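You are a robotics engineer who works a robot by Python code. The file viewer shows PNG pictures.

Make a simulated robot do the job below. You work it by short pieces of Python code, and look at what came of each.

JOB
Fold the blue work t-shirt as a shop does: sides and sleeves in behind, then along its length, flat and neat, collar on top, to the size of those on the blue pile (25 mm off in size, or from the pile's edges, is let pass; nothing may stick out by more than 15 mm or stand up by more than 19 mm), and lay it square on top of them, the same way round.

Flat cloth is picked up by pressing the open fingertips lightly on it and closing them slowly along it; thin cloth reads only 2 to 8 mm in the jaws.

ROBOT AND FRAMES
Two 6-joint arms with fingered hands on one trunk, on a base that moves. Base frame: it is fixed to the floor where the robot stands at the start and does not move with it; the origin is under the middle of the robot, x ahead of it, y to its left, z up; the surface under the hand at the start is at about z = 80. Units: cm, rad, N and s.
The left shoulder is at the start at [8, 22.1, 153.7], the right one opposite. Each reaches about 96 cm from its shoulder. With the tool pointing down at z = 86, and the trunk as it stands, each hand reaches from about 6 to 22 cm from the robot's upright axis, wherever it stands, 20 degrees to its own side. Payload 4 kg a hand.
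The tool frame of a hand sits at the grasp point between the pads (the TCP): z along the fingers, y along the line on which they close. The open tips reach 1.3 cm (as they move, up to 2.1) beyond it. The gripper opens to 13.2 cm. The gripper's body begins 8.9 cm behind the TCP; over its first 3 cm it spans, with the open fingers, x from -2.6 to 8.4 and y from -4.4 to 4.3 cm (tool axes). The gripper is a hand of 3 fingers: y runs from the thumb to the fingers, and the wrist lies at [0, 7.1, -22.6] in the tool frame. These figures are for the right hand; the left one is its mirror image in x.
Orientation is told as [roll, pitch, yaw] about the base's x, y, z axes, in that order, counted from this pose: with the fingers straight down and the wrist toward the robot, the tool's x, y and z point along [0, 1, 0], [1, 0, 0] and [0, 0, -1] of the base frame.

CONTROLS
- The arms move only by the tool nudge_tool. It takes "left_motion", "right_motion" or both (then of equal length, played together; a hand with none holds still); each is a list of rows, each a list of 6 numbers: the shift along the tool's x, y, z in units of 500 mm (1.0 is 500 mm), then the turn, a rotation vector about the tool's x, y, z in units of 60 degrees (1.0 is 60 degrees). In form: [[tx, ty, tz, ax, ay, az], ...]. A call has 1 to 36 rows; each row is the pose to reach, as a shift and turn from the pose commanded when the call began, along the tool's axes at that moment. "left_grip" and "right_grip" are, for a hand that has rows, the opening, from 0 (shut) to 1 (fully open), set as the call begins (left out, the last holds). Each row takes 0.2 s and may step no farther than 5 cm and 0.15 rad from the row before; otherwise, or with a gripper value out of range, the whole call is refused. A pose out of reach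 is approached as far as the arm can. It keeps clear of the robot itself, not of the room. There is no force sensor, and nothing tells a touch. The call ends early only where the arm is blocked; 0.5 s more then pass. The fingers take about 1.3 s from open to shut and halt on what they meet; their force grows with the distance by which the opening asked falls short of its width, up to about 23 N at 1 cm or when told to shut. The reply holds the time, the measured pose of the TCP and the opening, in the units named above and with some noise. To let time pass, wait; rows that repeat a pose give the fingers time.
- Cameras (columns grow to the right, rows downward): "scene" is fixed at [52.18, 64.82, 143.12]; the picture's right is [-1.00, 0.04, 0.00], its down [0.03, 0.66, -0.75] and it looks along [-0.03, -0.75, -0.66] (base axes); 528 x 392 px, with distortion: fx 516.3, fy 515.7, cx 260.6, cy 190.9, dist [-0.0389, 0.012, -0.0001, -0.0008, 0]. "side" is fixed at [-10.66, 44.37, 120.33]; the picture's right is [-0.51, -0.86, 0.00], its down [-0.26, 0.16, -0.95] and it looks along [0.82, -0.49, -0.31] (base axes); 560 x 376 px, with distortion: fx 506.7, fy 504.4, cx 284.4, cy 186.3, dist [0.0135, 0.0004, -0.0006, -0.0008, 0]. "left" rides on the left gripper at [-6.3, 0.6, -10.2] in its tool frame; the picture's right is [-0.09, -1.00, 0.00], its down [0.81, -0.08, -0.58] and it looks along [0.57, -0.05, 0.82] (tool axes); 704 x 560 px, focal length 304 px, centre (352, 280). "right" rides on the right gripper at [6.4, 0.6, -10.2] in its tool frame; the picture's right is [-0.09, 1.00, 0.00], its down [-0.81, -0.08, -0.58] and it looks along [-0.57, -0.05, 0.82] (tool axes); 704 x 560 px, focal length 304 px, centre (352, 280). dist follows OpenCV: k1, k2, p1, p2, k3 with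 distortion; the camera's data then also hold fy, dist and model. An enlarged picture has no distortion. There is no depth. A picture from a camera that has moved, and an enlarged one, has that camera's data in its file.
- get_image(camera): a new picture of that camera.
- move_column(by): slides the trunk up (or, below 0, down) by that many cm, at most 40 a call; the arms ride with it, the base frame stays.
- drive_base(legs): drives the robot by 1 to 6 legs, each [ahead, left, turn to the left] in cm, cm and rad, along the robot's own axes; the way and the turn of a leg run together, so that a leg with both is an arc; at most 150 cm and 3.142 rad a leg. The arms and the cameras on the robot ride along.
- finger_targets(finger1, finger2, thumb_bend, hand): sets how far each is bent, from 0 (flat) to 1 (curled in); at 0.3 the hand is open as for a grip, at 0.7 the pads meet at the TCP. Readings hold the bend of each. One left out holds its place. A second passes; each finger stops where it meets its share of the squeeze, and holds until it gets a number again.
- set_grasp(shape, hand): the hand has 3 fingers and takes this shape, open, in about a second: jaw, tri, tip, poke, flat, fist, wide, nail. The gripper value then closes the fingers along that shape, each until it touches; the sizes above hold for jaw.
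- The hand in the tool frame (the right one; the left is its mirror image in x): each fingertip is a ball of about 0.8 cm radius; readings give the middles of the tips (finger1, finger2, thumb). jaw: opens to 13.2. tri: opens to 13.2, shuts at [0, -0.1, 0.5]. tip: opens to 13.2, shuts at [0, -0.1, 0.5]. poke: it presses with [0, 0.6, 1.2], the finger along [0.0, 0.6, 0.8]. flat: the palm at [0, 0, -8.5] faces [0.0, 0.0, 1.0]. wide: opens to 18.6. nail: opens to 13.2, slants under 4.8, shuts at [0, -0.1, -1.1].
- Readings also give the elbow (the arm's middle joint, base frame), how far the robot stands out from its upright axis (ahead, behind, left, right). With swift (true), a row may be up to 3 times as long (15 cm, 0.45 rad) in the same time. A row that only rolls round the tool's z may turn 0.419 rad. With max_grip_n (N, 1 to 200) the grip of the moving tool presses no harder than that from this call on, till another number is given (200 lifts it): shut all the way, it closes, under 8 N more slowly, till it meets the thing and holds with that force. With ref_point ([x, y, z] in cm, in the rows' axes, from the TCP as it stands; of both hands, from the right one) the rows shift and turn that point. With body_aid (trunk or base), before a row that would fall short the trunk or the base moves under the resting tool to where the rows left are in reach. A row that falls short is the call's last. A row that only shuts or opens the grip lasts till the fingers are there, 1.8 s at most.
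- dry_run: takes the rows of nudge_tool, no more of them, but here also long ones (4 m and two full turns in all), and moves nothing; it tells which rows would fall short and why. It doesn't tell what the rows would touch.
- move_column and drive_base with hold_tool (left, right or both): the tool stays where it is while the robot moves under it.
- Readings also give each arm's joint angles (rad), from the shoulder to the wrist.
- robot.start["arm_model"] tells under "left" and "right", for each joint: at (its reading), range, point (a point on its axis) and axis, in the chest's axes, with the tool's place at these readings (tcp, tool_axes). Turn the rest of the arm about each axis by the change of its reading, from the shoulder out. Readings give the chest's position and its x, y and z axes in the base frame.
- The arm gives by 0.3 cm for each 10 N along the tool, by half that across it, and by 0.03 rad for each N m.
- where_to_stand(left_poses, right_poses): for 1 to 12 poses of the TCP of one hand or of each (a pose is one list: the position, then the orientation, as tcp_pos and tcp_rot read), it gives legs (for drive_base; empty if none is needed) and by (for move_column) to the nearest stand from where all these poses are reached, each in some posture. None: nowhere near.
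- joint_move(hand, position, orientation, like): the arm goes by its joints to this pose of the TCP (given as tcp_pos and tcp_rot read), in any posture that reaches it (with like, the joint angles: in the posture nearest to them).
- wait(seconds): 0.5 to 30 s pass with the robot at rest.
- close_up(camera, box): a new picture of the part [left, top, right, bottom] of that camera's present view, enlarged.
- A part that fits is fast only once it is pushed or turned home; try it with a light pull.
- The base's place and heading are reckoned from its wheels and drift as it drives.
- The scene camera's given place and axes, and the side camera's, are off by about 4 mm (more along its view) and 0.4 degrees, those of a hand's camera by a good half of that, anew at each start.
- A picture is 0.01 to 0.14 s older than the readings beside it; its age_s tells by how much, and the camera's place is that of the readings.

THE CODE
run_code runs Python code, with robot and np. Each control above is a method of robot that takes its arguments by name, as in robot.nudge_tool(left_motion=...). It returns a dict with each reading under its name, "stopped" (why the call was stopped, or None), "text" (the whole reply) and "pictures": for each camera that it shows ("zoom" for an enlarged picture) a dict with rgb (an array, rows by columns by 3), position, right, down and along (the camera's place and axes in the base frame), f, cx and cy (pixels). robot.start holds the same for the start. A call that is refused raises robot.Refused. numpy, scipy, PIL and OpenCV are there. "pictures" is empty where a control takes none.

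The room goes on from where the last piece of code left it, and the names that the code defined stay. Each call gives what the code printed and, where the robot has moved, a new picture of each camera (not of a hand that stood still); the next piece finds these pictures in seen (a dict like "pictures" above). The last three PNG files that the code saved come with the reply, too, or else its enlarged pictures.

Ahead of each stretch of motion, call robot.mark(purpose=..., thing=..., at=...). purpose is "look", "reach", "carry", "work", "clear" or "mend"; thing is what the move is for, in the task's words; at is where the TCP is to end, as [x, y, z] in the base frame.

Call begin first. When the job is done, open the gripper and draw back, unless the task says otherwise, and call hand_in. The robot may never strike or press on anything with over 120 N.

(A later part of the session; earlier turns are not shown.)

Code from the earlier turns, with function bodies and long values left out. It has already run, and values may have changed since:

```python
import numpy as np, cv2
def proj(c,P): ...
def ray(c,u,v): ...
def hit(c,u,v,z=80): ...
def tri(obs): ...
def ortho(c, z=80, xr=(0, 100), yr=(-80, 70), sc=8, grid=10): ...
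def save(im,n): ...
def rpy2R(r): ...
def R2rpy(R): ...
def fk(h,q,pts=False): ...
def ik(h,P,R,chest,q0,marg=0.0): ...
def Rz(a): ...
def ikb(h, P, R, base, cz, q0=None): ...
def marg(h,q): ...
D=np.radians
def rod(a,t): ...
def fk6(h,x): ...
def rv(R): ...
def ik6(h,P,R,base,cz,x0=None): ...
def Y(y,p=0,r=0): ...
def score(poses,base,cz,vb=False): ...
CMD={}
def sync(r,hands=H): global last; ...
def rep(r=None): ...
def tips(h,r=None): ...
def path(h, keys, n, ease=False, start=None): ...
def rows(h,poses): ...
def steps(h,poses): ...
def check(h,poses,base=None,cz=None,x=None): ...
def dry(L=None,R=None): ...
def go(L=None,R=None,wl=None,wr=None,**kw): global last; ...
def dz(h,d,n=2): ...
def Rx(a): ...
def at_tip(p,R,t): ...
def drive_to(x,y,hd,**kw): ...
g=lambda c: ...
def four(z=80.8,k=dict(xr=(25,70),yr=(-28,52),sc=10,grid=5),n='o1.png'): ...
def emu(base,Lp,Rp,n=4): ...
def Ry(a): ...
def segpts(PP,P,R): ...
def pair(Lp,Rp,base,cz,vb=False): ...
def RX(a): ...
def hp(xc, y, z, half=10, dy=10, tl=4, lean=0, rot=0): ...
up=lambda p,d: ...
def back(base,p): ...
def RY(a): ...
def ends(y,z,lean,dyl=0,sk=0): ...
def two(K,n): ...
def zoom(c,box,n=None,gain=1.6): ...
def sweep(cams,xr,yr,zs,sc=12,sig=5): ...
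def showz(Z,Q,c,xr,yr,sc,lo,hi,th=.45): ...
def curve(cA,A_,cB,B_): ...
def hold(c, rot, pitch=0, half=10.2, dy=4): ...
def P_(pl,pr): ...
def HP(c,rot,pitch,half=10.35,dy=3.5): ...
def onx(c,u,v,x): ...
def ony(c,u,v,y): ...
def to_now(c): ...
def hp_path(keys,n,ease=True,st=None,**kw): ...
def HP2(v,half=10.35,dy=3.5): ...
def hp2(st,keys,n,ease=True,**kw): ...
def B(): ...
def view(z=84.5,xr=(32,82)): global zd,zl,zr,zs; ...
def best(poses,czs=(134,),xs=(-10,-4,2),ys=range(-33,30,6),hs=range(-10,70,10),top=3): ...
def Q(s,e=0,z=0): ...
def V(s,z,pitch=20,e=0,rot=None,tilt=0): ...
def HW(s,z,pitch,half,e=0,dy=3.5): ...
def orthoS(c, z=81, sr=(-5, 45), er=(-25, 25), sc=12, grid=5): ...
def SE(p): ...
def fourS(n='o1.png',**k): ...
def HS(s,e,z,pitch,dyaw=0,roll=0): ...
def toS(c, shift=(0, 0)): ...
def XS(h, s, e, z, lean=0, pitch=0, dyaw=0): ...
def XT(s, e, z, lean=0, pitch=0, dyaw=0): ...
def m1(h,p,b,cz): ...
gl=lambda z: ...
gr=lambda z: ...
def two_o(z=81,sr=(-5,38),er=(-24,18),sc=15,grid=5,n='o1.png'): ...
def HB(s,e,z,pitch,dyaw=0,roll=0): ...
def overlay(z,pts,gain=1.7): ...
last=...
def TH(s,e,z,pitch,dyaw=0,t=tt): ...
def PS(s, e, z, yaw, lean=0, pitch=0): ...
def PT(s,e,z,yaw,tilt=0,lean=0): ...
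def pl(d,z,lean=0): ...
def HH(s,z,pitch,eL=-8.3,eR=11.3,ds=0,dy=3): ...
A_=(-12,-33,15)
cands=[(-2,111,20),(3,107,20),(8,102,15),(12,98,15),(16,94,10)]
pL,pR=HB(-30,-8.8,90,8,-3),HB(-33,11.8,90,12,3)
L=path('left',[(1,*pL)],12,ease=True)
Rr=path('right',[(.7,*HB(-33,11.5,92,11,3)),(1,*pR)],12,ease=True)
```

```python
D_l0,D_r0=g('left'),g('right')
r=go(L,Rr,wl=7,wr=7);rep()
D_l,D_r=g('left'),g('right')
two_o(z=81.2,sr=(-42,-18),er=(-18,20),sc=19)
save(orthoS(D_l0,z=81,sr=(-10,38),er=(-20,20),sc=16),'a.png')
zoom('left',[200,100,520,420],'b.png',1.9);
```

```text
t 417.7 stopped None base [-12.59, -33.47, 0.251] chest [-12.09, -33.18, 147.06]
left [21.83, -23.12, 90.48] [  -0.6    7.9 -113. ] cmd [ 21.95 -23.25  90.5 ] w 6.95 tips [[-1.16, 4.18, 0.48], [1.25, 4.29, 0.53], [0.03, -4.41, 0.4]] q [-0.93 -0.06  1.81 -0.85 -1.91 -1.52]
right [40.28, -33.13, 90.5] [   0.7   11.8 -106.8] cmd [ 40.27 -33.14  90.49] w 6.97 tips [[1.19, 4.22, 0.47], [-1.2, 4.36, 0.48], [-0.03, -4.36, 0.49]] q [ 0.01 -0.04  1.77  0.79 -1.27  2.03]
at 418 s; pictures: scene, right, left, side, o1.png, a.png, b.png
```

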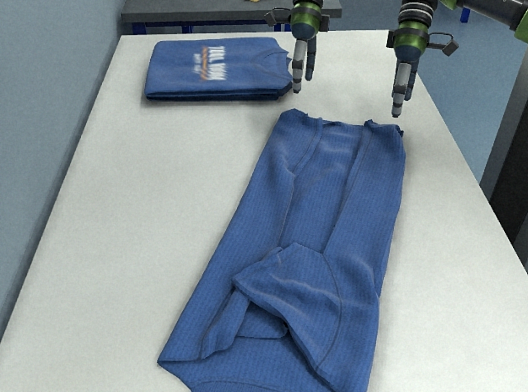

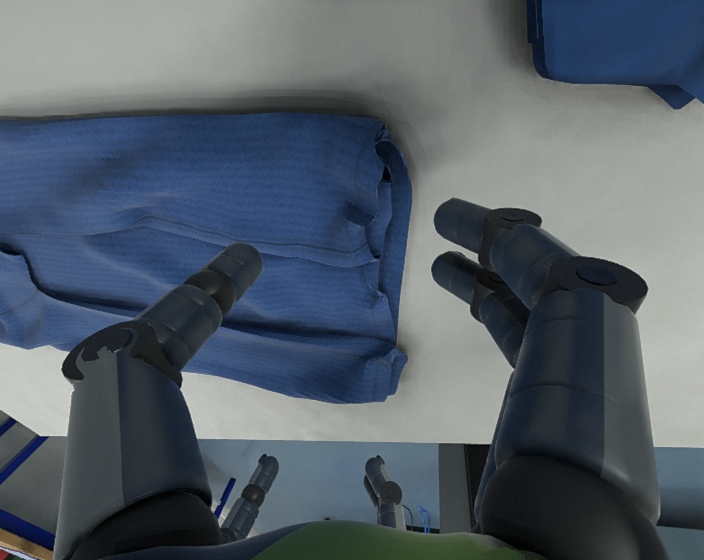

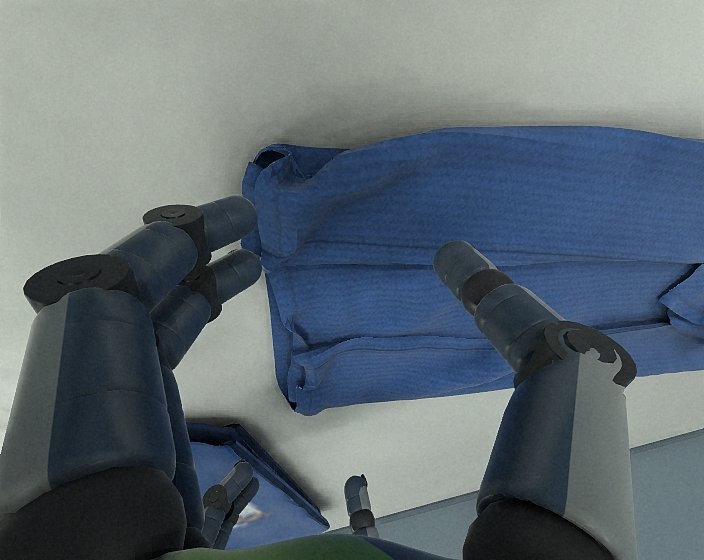

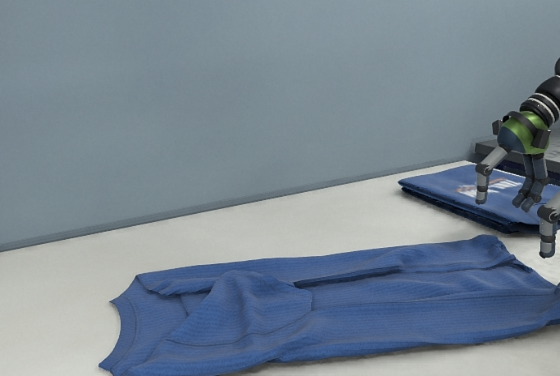

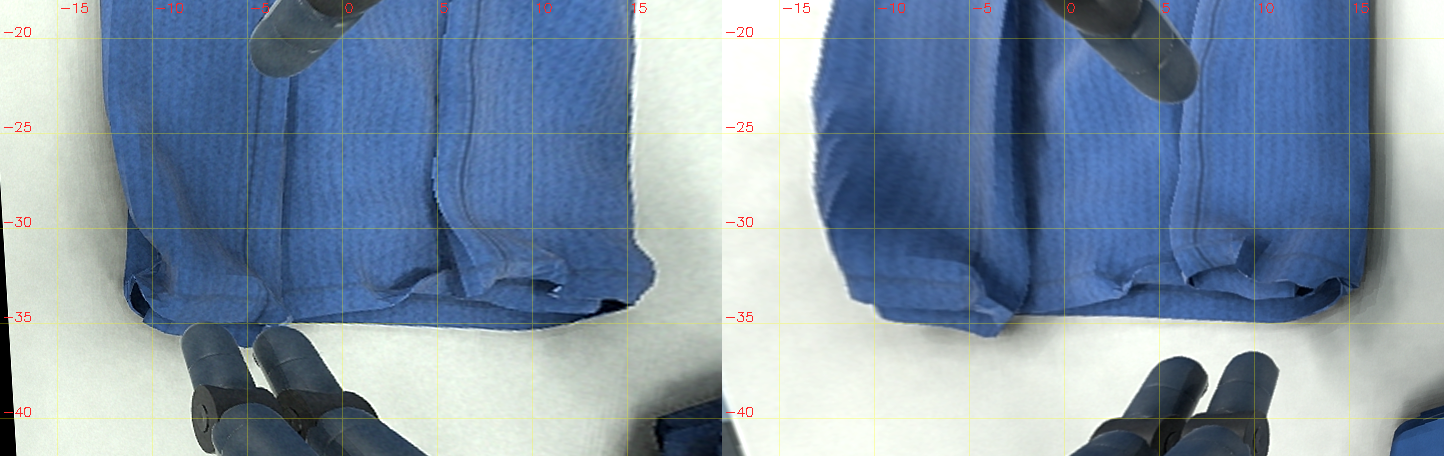

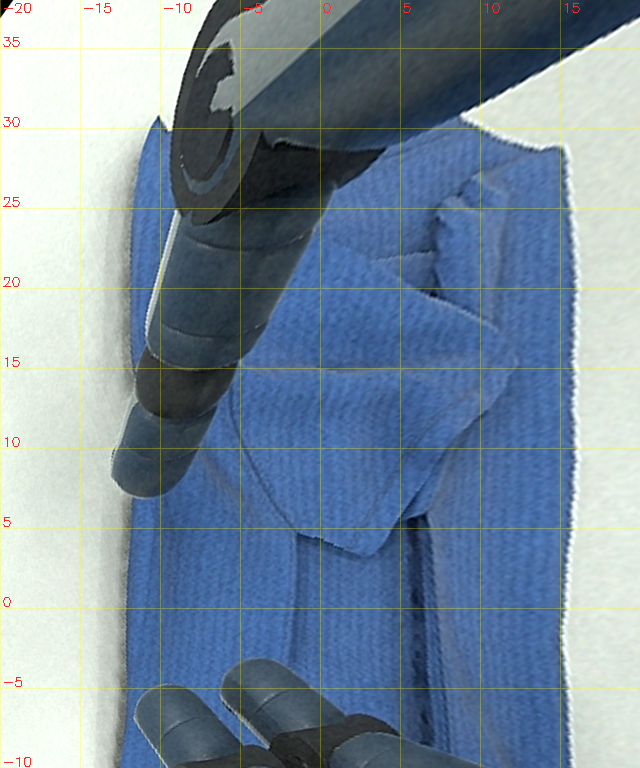

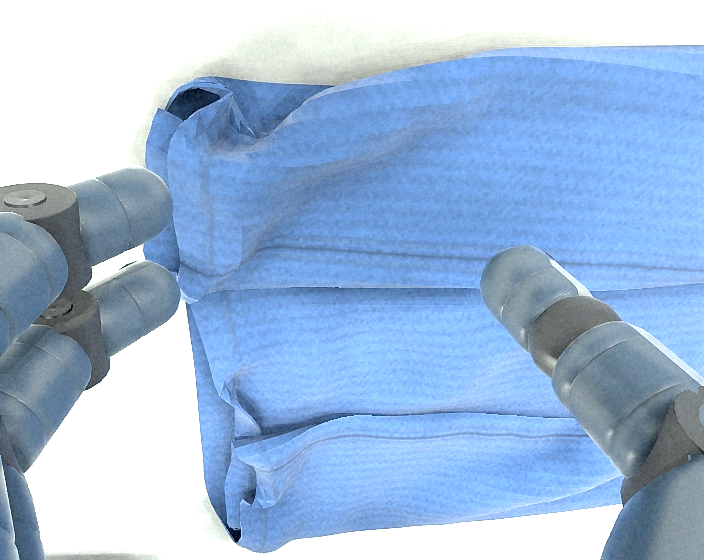

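```python
gL=HB(-34.0,-7.9,81.35,9,-3);gR=HB(-33.2,11.9,81.35,10,3)
L=path('left',[(.6,*HB(-33.7,-8.0,84.5,9,-3)),(1,*gL)],7);Rr=path('right',[(.6,*HB(-33.3,11.9,84.5,10.5,3)),(1,*gR)],7)
check('left',L,B());check('right',Rr,B());print(pair(gL,gR,(-12.1,-33.2,14.3),147))
print(dry(L,Rr)['text'])
```

```text
left steps (np.float64(1.91), np.float64(0.006)) err 0.00 margin 0.10 elbow z 109 wrist x 18
right steps (np.float64(1.4), np.float64(0.008)) err 0.00 margin 0.77 elbow z 109 wrist x 37
(np.float64(0.1990371412170946), np.float64(11.835855976223176))
every row is in reach
left fingertips at the last pose, as now bent (base frame): [[18.6, -30.5, 80.6], [20.8, -31.5, 80.6], [23.1, -23.1, 82.1]]
right fingertips at the last pose, as now bent (base frame): [[40.3, -37.5, 80.6], [38.0, -36.9, 80.6], [41.6, -29.0, 82.2]]
at 418 s; pictures: scene, side
```

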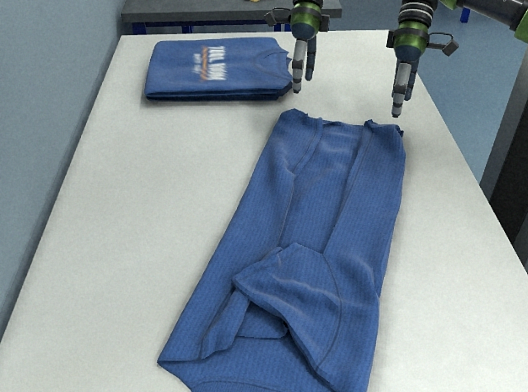

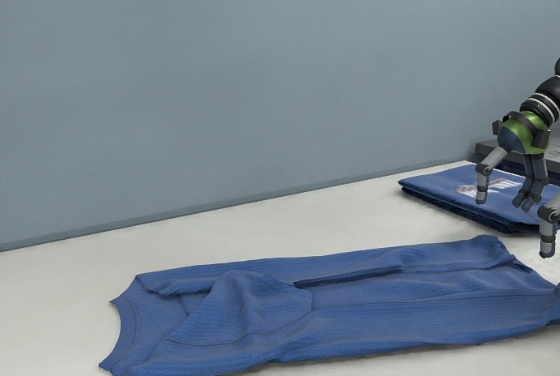

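```python
robot.mark(purpose='reach',thing='blue work t-shirt',at=list(map(float,gL[0])))
r=go(L,Rr,wl=3.6,wr=4.1);rep()
print([SE(t) for t in tips('left')],[SE(t) for t in tips('right')])
zoom('left',[220,120,500,380],'a.png',2.0);zoom('right',[220,120,500,380],'b.png',2.3);
```

```text
t 419.6 stopped None base [-12.59, -33.47, 0.251] chest [-12.11, -33.21, 147.06]
left [21.31, -27.25, 81.83] [  -0.4    8.7 -113. ] cmd [ 21.42 -27.32  81.84] w 3.59 tips [[-1.17, 2.61, 0.45], [1.18, 2.64, 0.62], [0.04, -2.75, 0.37]] q [-1.03  0.02  1.47 -0.8  -1.8  -1.26]
right [40.25, -33.34, 81.95] [   0.6    9.7 -106.7] cmd [ 40.3  -33.35  81.84] w 4.09 tips [[1.24, 2.79, 0.48], [-1.18, 2.99, 0.47], [-0.01, -2.84, 0.4]] q [ 0.   -0.02  1.51  0.81 -1.11  1.87]
[array([-36.5 ,  -9.33,  81.  ]), array([-36.62,  -6.99,  80.81]), array([-31.28,  -7.85,  81.88])] [array([-35.89,  13.25,  81.02]), array([-36.22,  10.84,  80.97]), array([-30.43,  11.68,  82.03])]
at 420 s; pictures: scene, right, left, side, a.png, b.png
```

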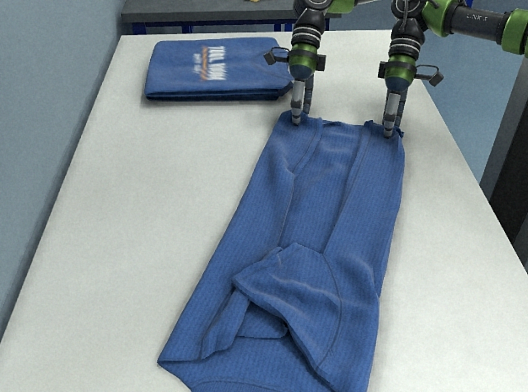

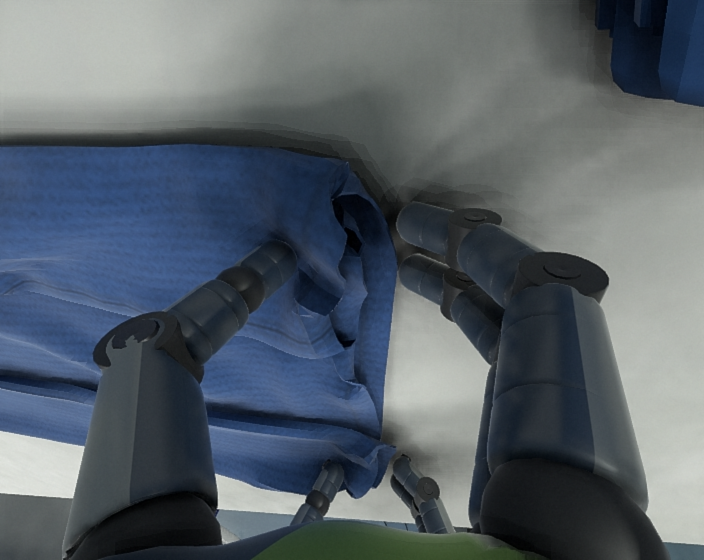

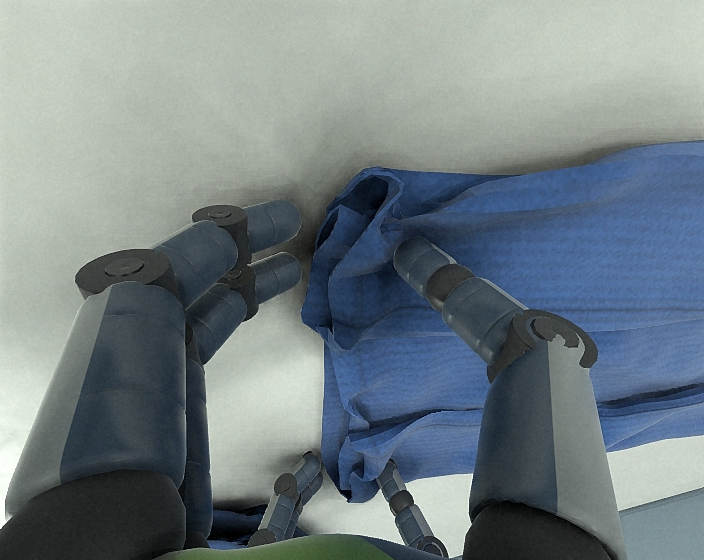

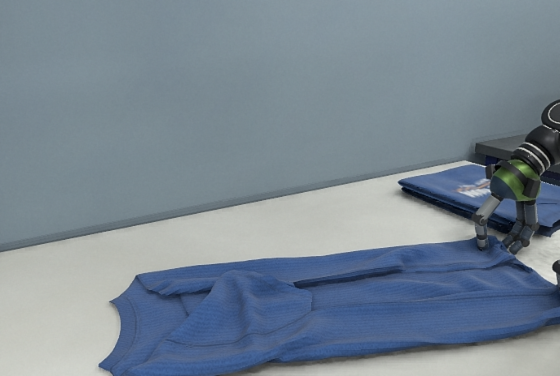

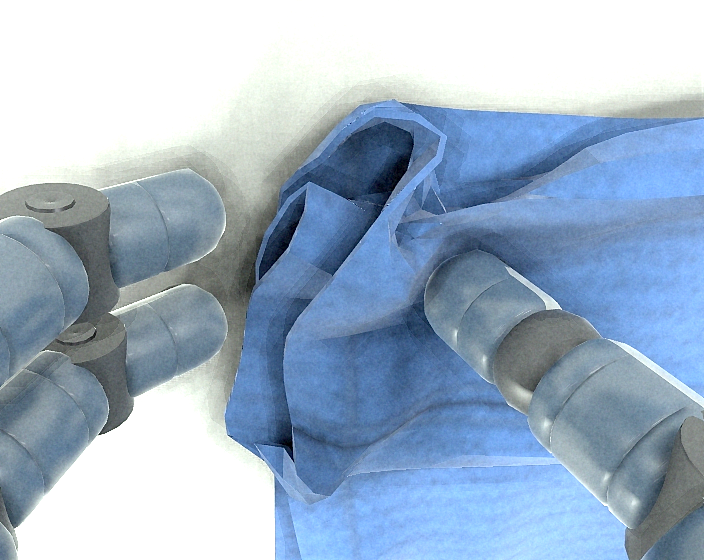

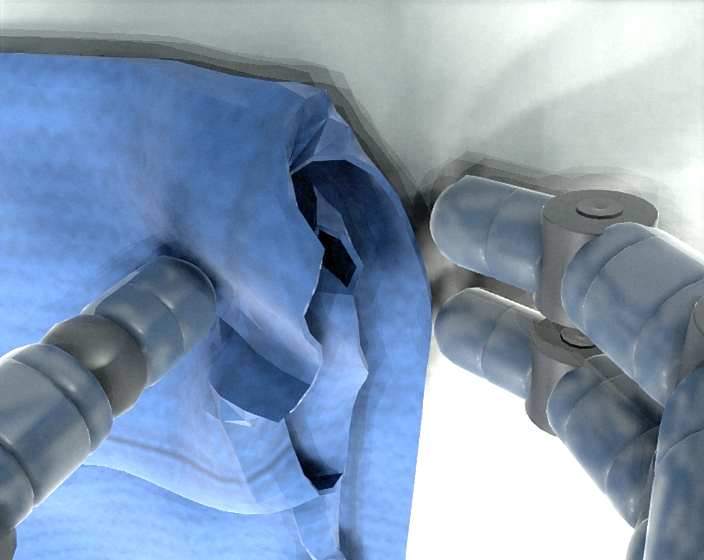

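```python
robot.mark(purpose='work',thing='blue work t-shirt',at=list(map(float,gL[0])))
r=go([CMD['left']]*2,[CMD['right']]*2,wl=0,wr=0,max_grip_n=7);rep()
L=path('left',[(1,*HB(-32.0,-8.0,86,10,-3))],4);Rr=path('right',[(1,*HB(-31.5,12.0,86,11,3))],4)
r=go(L,Rr,max_grip_n=12);rep()
zoom('left',[220,120,500,380],'a.png',2.0);zoom('right',[220,120,500,380],'b.png',2.3);zoom('scene',[260,70,440,190],'c.png',1.7);
```

```text
t 421.8 stopped None base [-12.59, -33.47, 0.251] chest [-12.09, -33.2, 147.06]
left [21.32, -27.22, 81.84] [  -0.4    8.7 -113. ] cmd [ 21.42 -27.32  81.84] w 0.0 tips [[-1.19, 0.58, 0.63], [1.22, 0.62, 0.71], [-0.04, -0.98, 0.5]] q [-1.03  0.02  1.47 -0.8  -1.8  -1.26]
right [40.36, -33.27, 81.84] [   0.6    9.8 -106.7] cmd [ 40.3  -33.35  81.84] w 0.0 tips [[1.16, 0.77, 0.7], [-1.23, 1.08, 0.62], [0.03, -1.15, 0.61]] q [ 0.   -0.01  1.5   0.82 -1.1   1.87]
t 423.2 stopped None base [-12.59, -33.47, 0.251] chest [-12.08, -33.17, 147.06]
left [21.93, -25.28, 86.46] [  -0.6    9.8 -113.1] cmd [ 22.01 -25.42  86.49] w 0.0 tips [[-1.19, 0.51, 0.56], [1.19, 0.49, 0.74], [0.0, -0.92, 0.43]] q [-0.99 -0.01  1.64 -0.85 -1.87 -1.39]
right [40.99, -31.66, 86.49] [   0.4   10.7 -106.8] cmd [ 40.97 -31.79  86.49] w 0.0 tips [[1.17, 0.73, 0.65], [-1.23, 1.08, 0.62], [0.01, -0.82, 0.47]] q [-0.03 -0.    1.62  0.78 -1.17  1.99]
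at 423 s; pictures: scene, right, left, side, a.png, b.png, c.png
```

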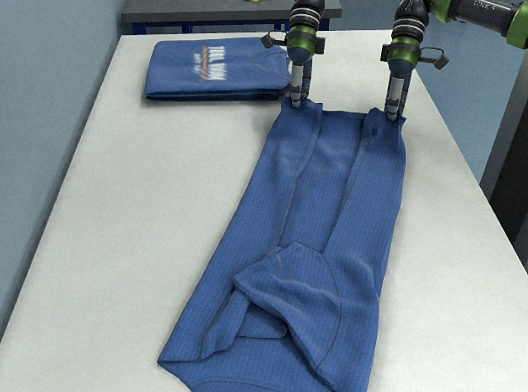

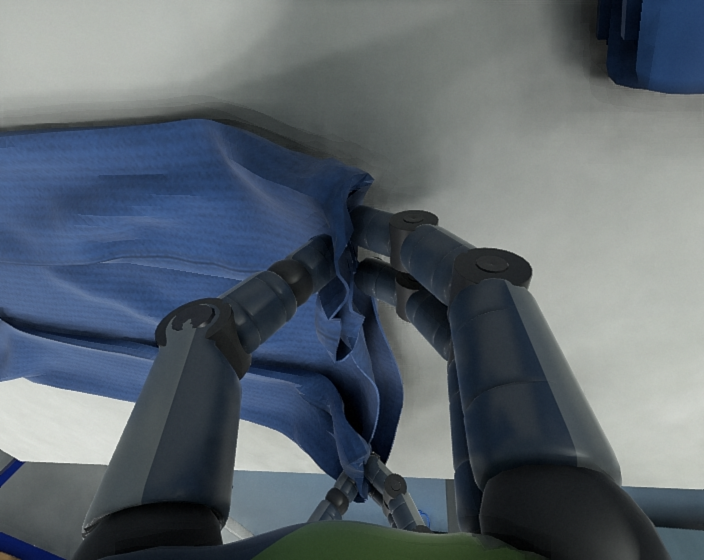

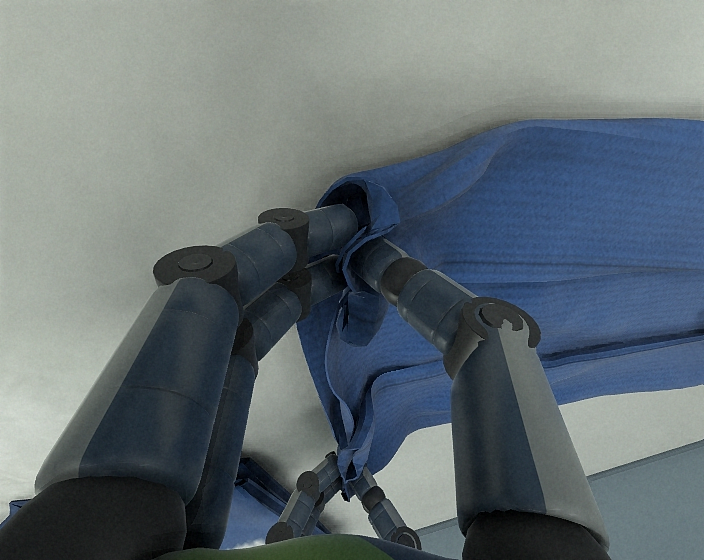

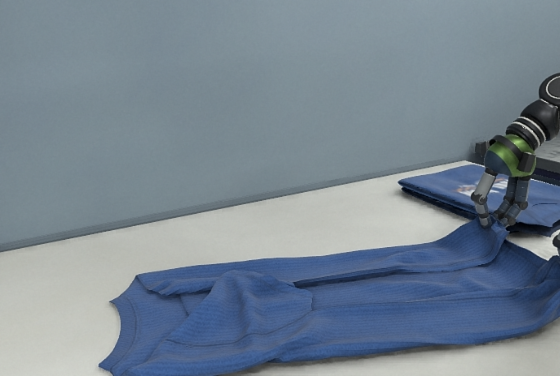

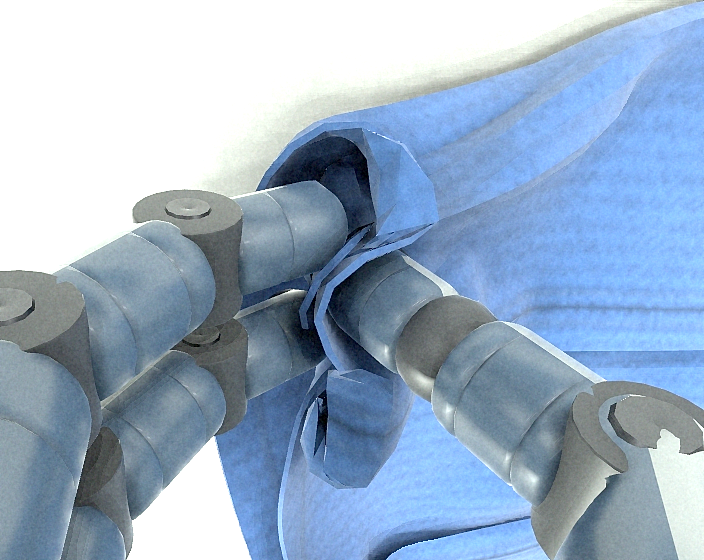

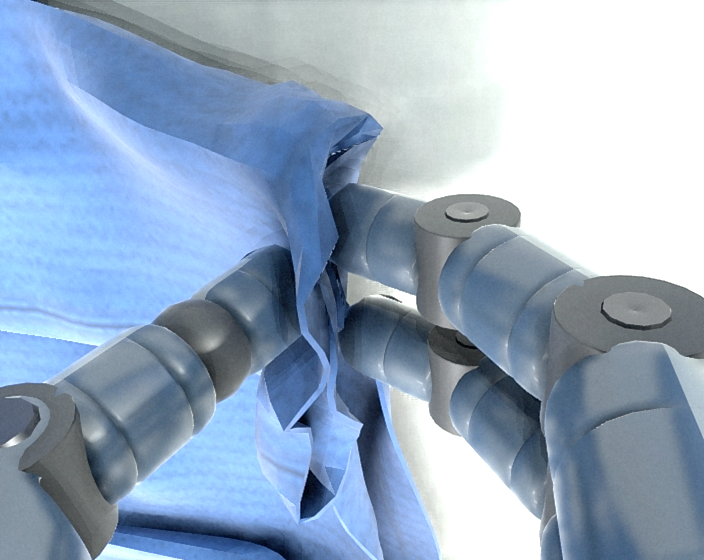

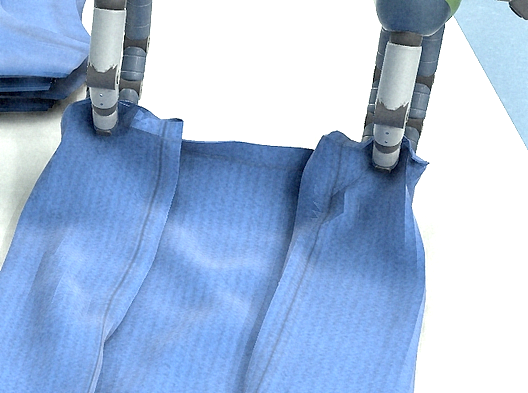

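```python
Ab=(-12.1,-33.2,14.3);B_=(3,-4,42)
def HH(s,z,pitch,eL=-8.1,eR=12.0,ds=0,dy=3):
    return HB(s+ds,eL,z,pitch,-dy),HB(s-ds,eR,z,pitch,dy)
for p in [(4,102,20),(6,100,15),(6,100,22),(8,98,15),(8,98,22)]:
    print(p,[np.round(pair(*HH(*p),b_,147),2).tolist() for b_ in (Ab,(-4,-18,28),(2,-7,40),B_)])
K=[(.3,HH(-17.5,96,14,ds=-.2)),(.68,HH(-4.0,109,20,ds=-.1)),(1,HH(7,99,20))]
L,Rr=two(K,26)
check('left',L,B());check('right',Rr,B());print(dry(L,Rr)['text'][:200])
print(np.array([SE(p[0]) for p in L])[:,[0,2]].T)
```

```text
(4, 102, 20) [[0.61, 18.18], [0.3, 17.05], [0.11, 13.16], [0.06, 11.31]]
(6, 100, 15) [[0.29, 18.54], [0.35, 17.44], [0.17, 14.42], [0.12, 12.9]]
(6, 100, 22) [[0.45, 18.33], [0.38, 17.07], [0.18, 13.24], [0.13, 11.37]]
(8, 98, 15) [[-23.15, 20.1], [0.43, 17.56], [0.24, 14.82], [0.19, 13.37]]
(8, 98, 22) [[0.04, 18.77], [0.45, 17.23], [0.24, 13.77], [0.19, 12.13]]
left steps (np.float64(2.58), np.float64(0.014)) err 0.00 margin 0.14 elbow z 109 wrist x 30
right steps (np.float64(2.57), np.float64(0.014)) err 0.01 margin 0.26 elbow z 110 wrist x 50
every row is in reach
left fingertips at the last pose, as now bent (base frame): [[33.9, 11.5, 98.8], [36.1, 10.6, 98.6], [35.5, 12.2, 99.3]]
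right fingertips at the last pose, as now bent (base fram
[[-30.08 -28.11 -26.19 -24.33 -22.52 -20.78 -19.11 -17.51 -15.98 -14.52 -13.12 -11.76 -10.43  -9.11  -7.81  -6.5   -5.18  -3.84  -2.49  -1.15   0.19   1.53   2.86
    4.19   5.51   6.83]
 [ 87.76  89.03  90.31  91.59  92.87  94.16  95.45  96.75  98.21  99.85 101.59 103.33 105.   106.52 107.81 108.78 109.35 109.45 109.21 108.67 107.84 106.72 105.32
  103.64 101.69  99.47]]
at 423 s; pictures: scene, side
```

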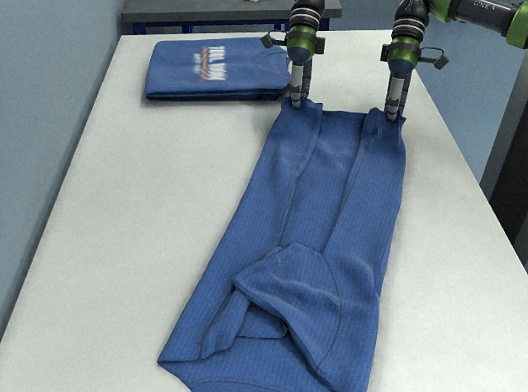

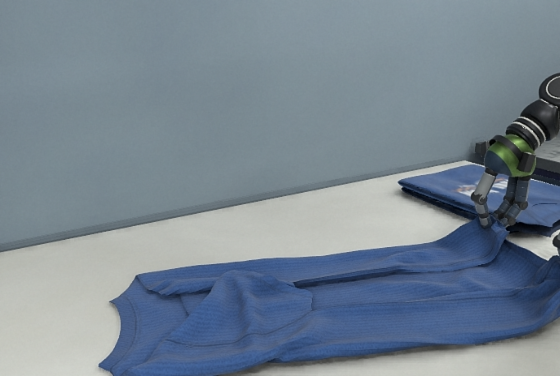

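```python
K=[(.3,HH(-17.5,96,14,ds=-.2)),(.68,HH(-4.0,108.5,20,ds=-.1)),(1,HH(6.5,99.3,18))]
L,Rr=two(K,26)
check('left',L,B());check('right',Rr,B());print(dry(L,Rr)['text'][:60])
robot.mark(purpose='work',thing='blue work t-shirt',at=list(map(float,L[-1][0])))
r=go(L,Rr);rep()
two_o(z=81.3,sr=(-10,38),er=(-18,20),sc=15)
```

```text
left steps (np.float64(2.4), np.float64(0.014)) err 0.00 margin 0.14 elbow z 109 wrist x 30
right steps (np.float64(2.39), np.float64(0.014)) err 0.00 margin 0.29 elbow z 110 wrist x 50
every row is in reach
left fingertips at the last pose, as n
t 430.0 stopped None base [-12.59, -33.47, 0.251] chest [-11.93, -32.96, 147.06]
left [34.99, 10.86, 99.78] [  -0.9   17.9 -113.3] cmd [35.06 10.73 99.78] w 0.0 tips [[-1.19, 0.51, 0.56], [1.19, 0.49, 0.74], [0.0, -0.92, 0.43]] q [-0.05  0.09  1.86 -0.81 -1.33 -2.24]
right [53.94, 3.99, 99.75] [   1.3   18.1 -106.5] cmd [53.95  3.86 99.78] w 0.0 tips [[1.17, 0.73, 0.65], [-1.22, 0.96, 0.42], [0.01, -0.82, 0.47]] q [-0.48  0.88  0.61  0.75 -0.68  2.19]
at 430 s; pictures: scene, right, left, side, o1.png
```

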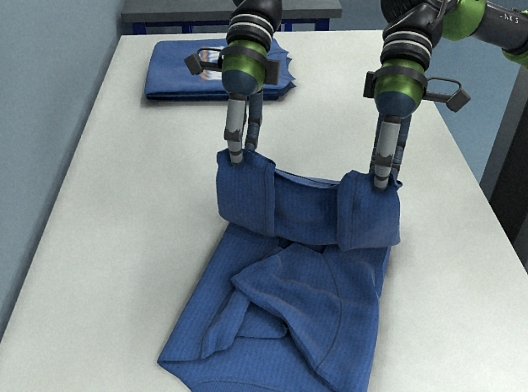

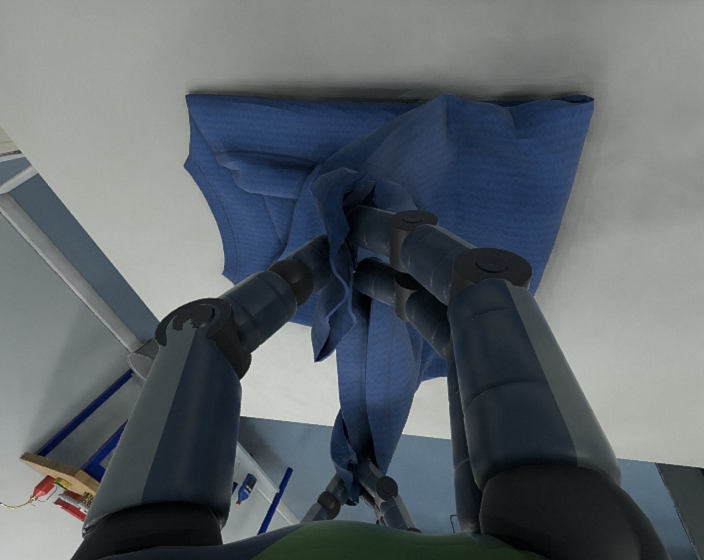

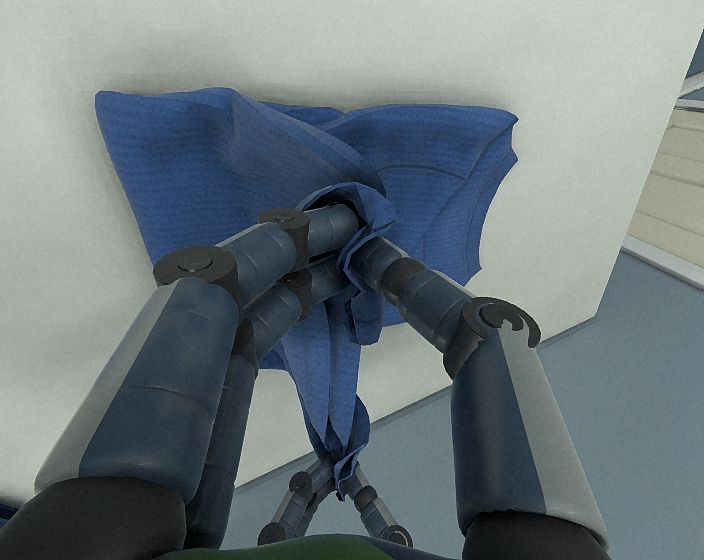

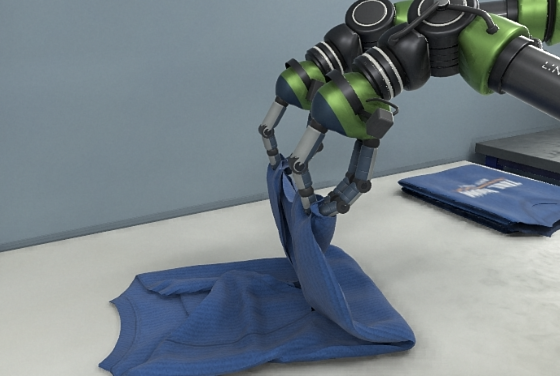

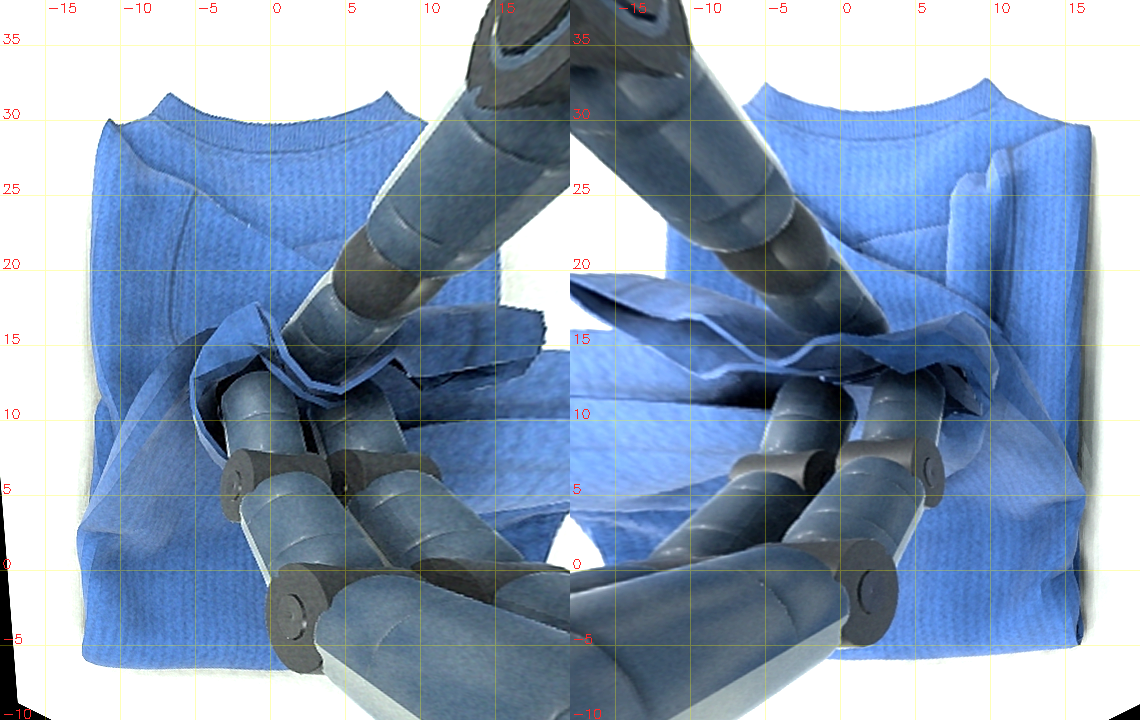

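```python
B_=(2,-10,40)
for p in [(6.5,99.3,18),(8,107,22),(9,108,25),(12,103,15),(18,96,5),(27,84,-15),(27,84,-22)]:
    print(p,np.round(pair(*HH(*p),B_,147),2))
last['robot x, y, heading'][:2]=last['chest position'][:2]
keep=dict(CMD)
r=drive_to(*B_,hold_tool='both');rep()
two_o(z=81.3,sr=(-10,38),er=(-18,20),sc=15)
```

```text
(6.5, 99.3, 18) [ 0.25 15.3 ]
(8, 107, 22) [ 0.19 16.46]
(9, 108, 25) [ 0.21 16.51]
(12, 103, 15) [ 0.29 17.42]
(18, 96, 5) [ 0.43 18.29]
(27, 84, -15) [ 0.35 19.73]
(27, 84, -22) [-13.29  20.1 ]
t 436.0 stopped None base [1.7, -9.55, 0.675] chest [1.69, -9.87, 147.06]
left [35.32, 10.44, 99.79] [  -1.2   18.  -114.3] cmd [35.32 10.44 99.79] w 0.0 tips [[-1.19, 0.51, 0.56], [1.19, 0.49, 0.74], [0.0, -0.92, 0.43]] q [-1.06  0.05  1.9  -1.04 -1.75 -1.93]
right [53.99, 3.06, 99.83] [   0.8   17.8 -108.1] cmd [53.99  3.06 99.83] w 0.0 tips [[1.17, 0.73, 0.65], [-1.22, 0.96, 0.42], [0.01, -0.82, 0.47]] q [ 0.26 -0.17  2.14  0.71 -1.24  2.33]
at 436 s; pictures: scene, right, left, side, o1.png
```

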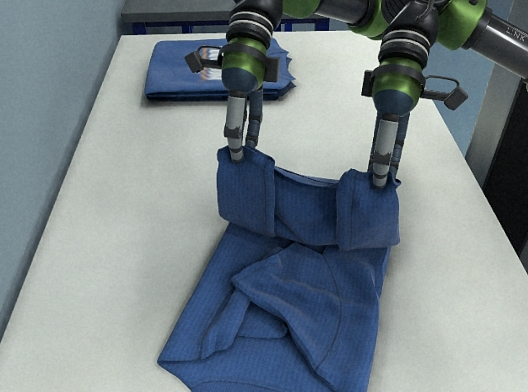

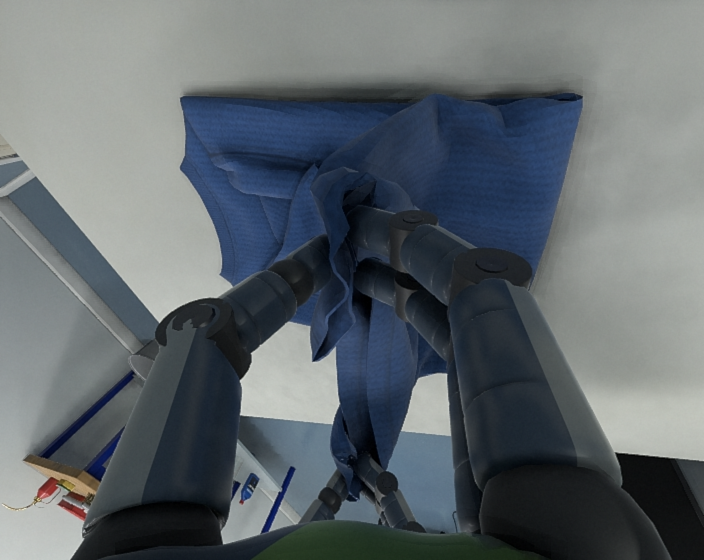

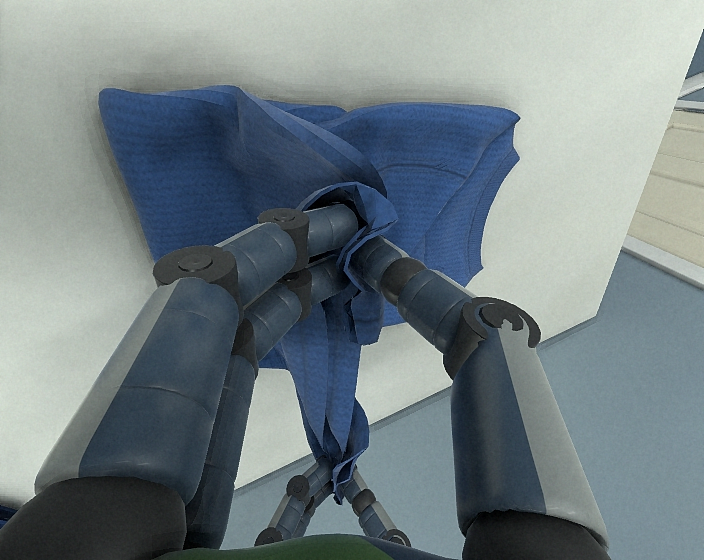

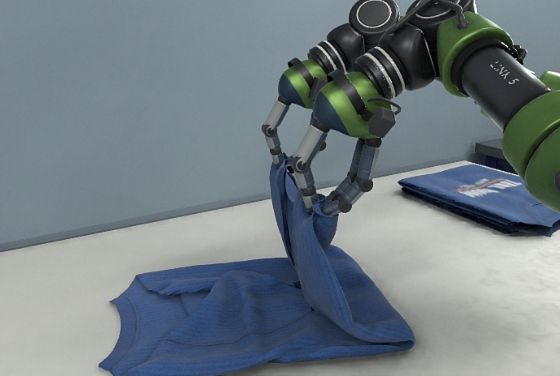

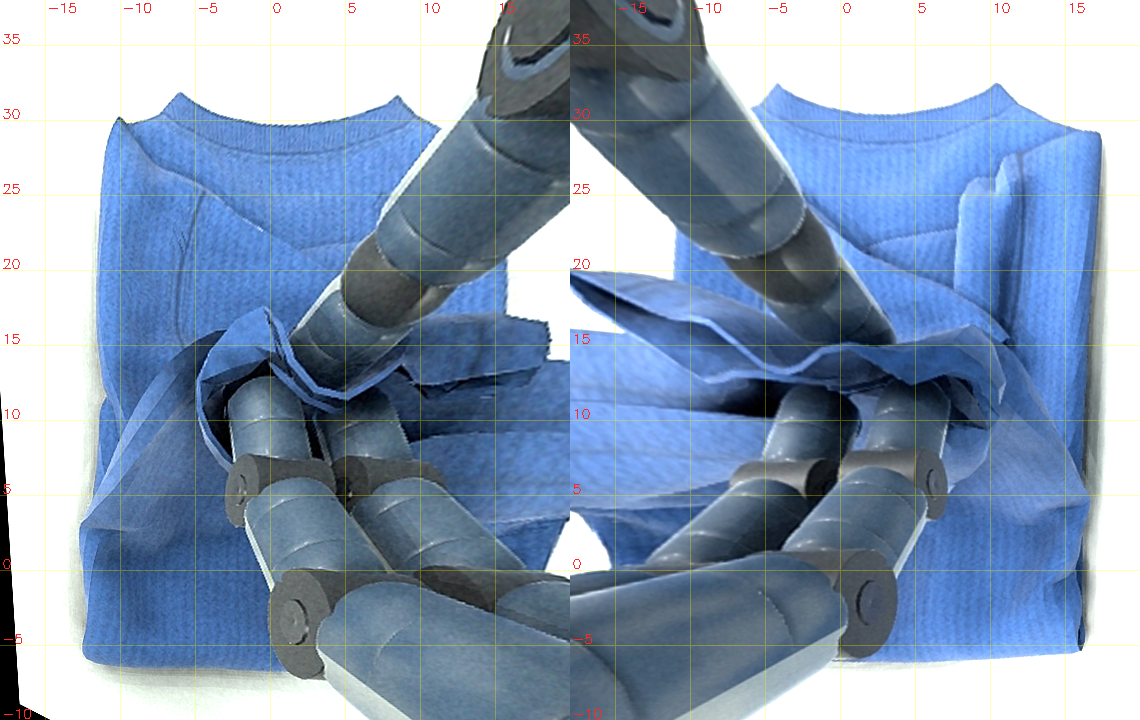

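```python
N0=Q(0,2.2,0);ROT=-21.7
dv=np.array([-np.sin(D(ROT)),np.cos(D(ROT)),0]);ev=np.array([np.cos(D(ROT)),np.sin(D(ROT)),0])
print(SE(CMD['left'][0]),SE(CMD['right'][0]))
def HH(s,z,pitch,eL=-10.1,eR=10.0,ds=0,dy=3):
    return HB(s+ds,eL,z,pitch,-dy),HB(s-ds,eR,z,pitch,dy)
L,Rr=two([(1,HH(8,106.3,22,ds=.1))],7)
check('left',L,B());check('right',Rr,B())
r=go(L,Rr);rep()
two_o(z=81.3,sr=(-10,38),er=(-19,19),sc=15)
zoom('side',[240,230,450,376],'a.png',1.7);
```

```text
[  5.86 -10.13  99.79] [ 5.91  9.94 99.83]
left steps (np.float64(1.04), np.float64(0.01)) err 0.00 margin 0.22 elbow z 110 wrist x 30
right steps (np.float64(1.02), np.float64(0.01)) err 0.01 margin 0.31 elbow z 109 wrist x 50
t 438.8 stopped None base [1.7, -9.55, 0.675] chest [1.71, -9.82, 147.06]
left [36.02, 12.41, 106.74] [  -1.3   22.  -114.7] cmd [ 36.11  12.33 106.76] w 0.0 tips [[-1.19, 0.51, 0.56], [1.19, 0.49, 0.74], [0.0, -0.92, 0.43]] q [-1.04  0.1   2.03 -1.13 -1.78 -2.11]
right [54.65, 4.95, 106.73] [   1.1   21.7 -108.6] cmd [ 54.71   4.72 106.76] w 0.0 tips [[1.17, 0.73, 0.65], [-1.22, 0.96, 0.42], [0.01, -0.82, 0.47]] q [ 0.24 -0.1   2.26  0.7  -1.31  2.46]
at 439 s; pictures: scene, right, left, side, o1.png, a.png
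```

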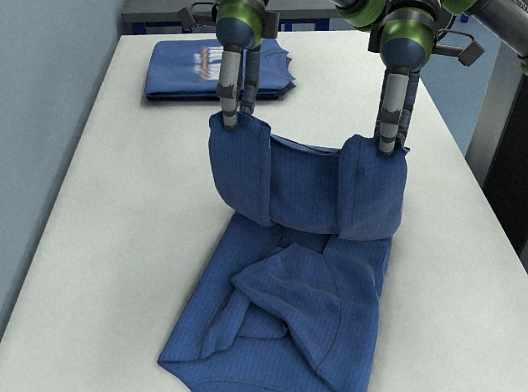

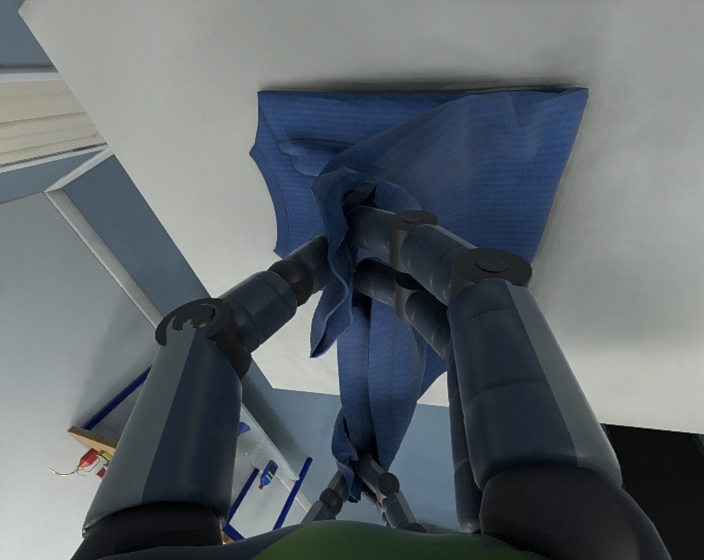

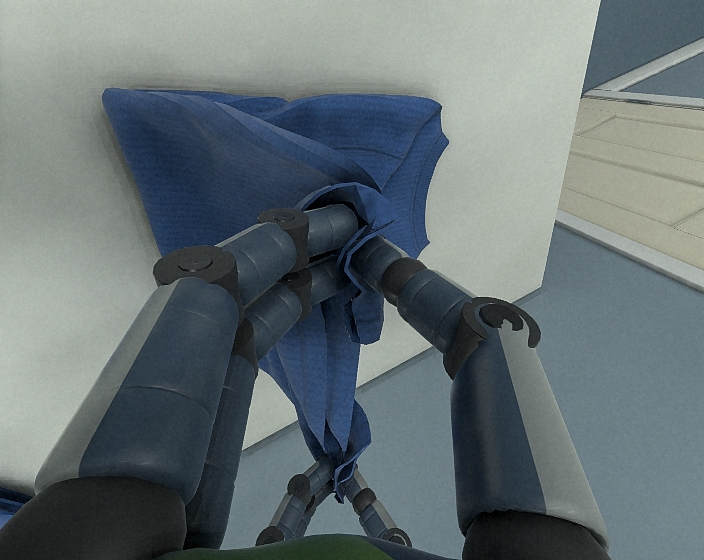

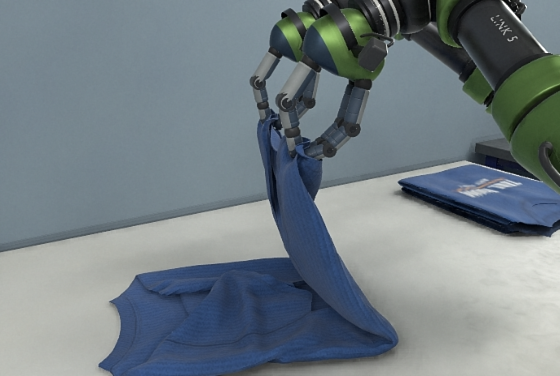

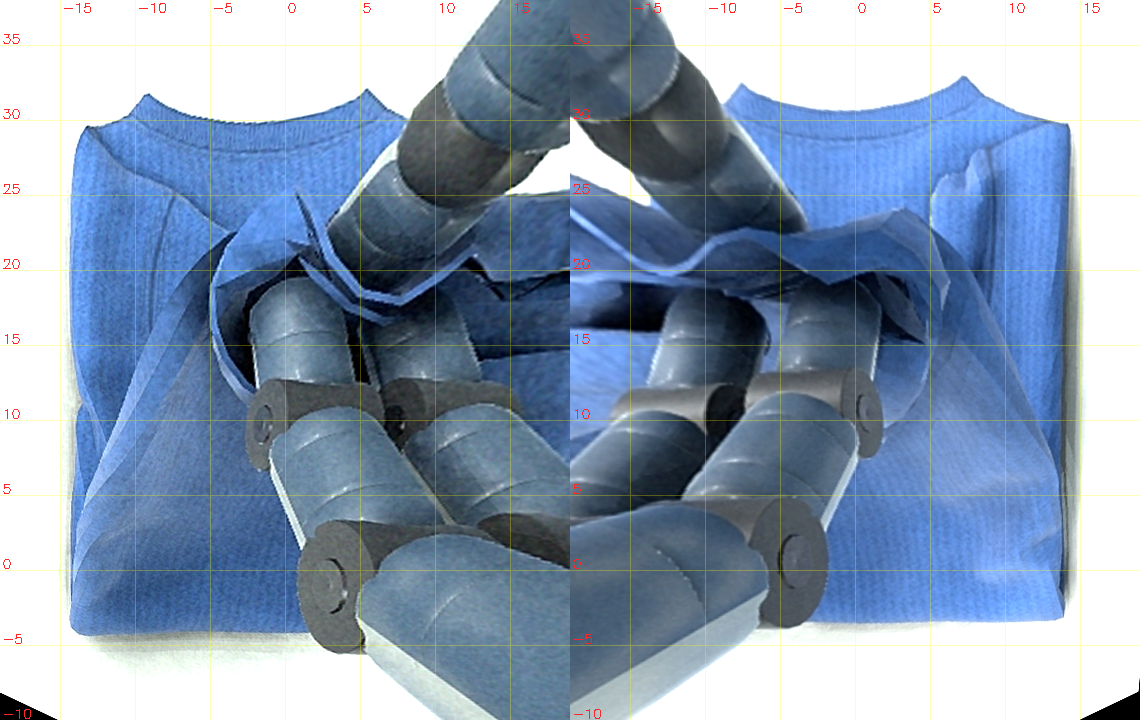

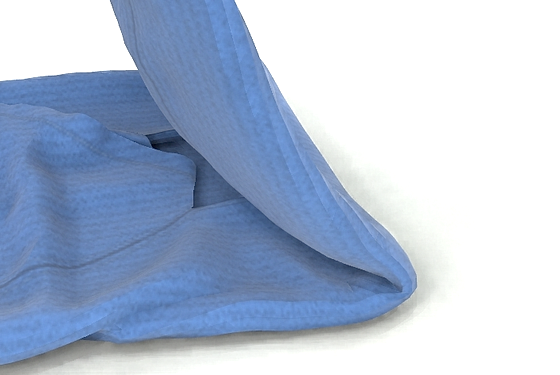

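```python
K=[(.12,HH(9.3,107.4,22,ds=.2)),(.42,HH(14.5,100.5,12,ds=.1)),(.72,HH(20.5,92.3,-3)),(1,HH(25.2,86.0,-14))]
L,Rr=two(K,22)
check('left',L,B());check('right',Rr,B());print(dry(L,Rr)['text'][:100])
robot.mark(purpose='work',thing='blue work t-shirt',at=list(map(float,L[-1][0])))
r=go(L,Rr);rep()
two_o(z=81.8,sr=(-10,38),er=(-19,19),sc=15)
zoom('side',[90,220,430,376],'a.png',1.7);
```

```text
left steps (np.float64(1.62), np.float64(0.043)) err 0.01 margin 0.22 elbow z 110 wrist x 42
right steps (np.float64(1.65), np.float64(0.043)) err 0.01 margin 0.30 elbow z 109 wrist x 61
every row is in reach
left fingertips at the last pose, as now bent (base frame): [[41.1, 28.6, 86.1
t 444.1 stopped None base [1.7, -9.55, 0.675] chest [1.81, -9.65, 147.06]
left [42.34, 28.64, 86.54] [   0.8  -13.9 -114.6] cmd [42.55 28.51 86.49] w 0.0 tips [[-1.19, 0.51, 0.56], [1.19, 0.49, 0.74], [0.06, -0.87, 0.35]] q [-0.37  0.32  1.3  -0.34 -1.3  -2.26]
right [61.13, 21.32, 86.37] [  -0.7  -13.9 -108.7] cmd [61.22 21.08 86.49] w 0.0 tips [[1.17, 0.73, 0.65], [-1.21, 0.98, 0.67], [-0.01, -0.75, 0.49]] q [-0.14  0.58  0.88  0.22 -1.05  2.65]
at 444 s; pictures: scene, right, left, side, o1.png, a.png
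```

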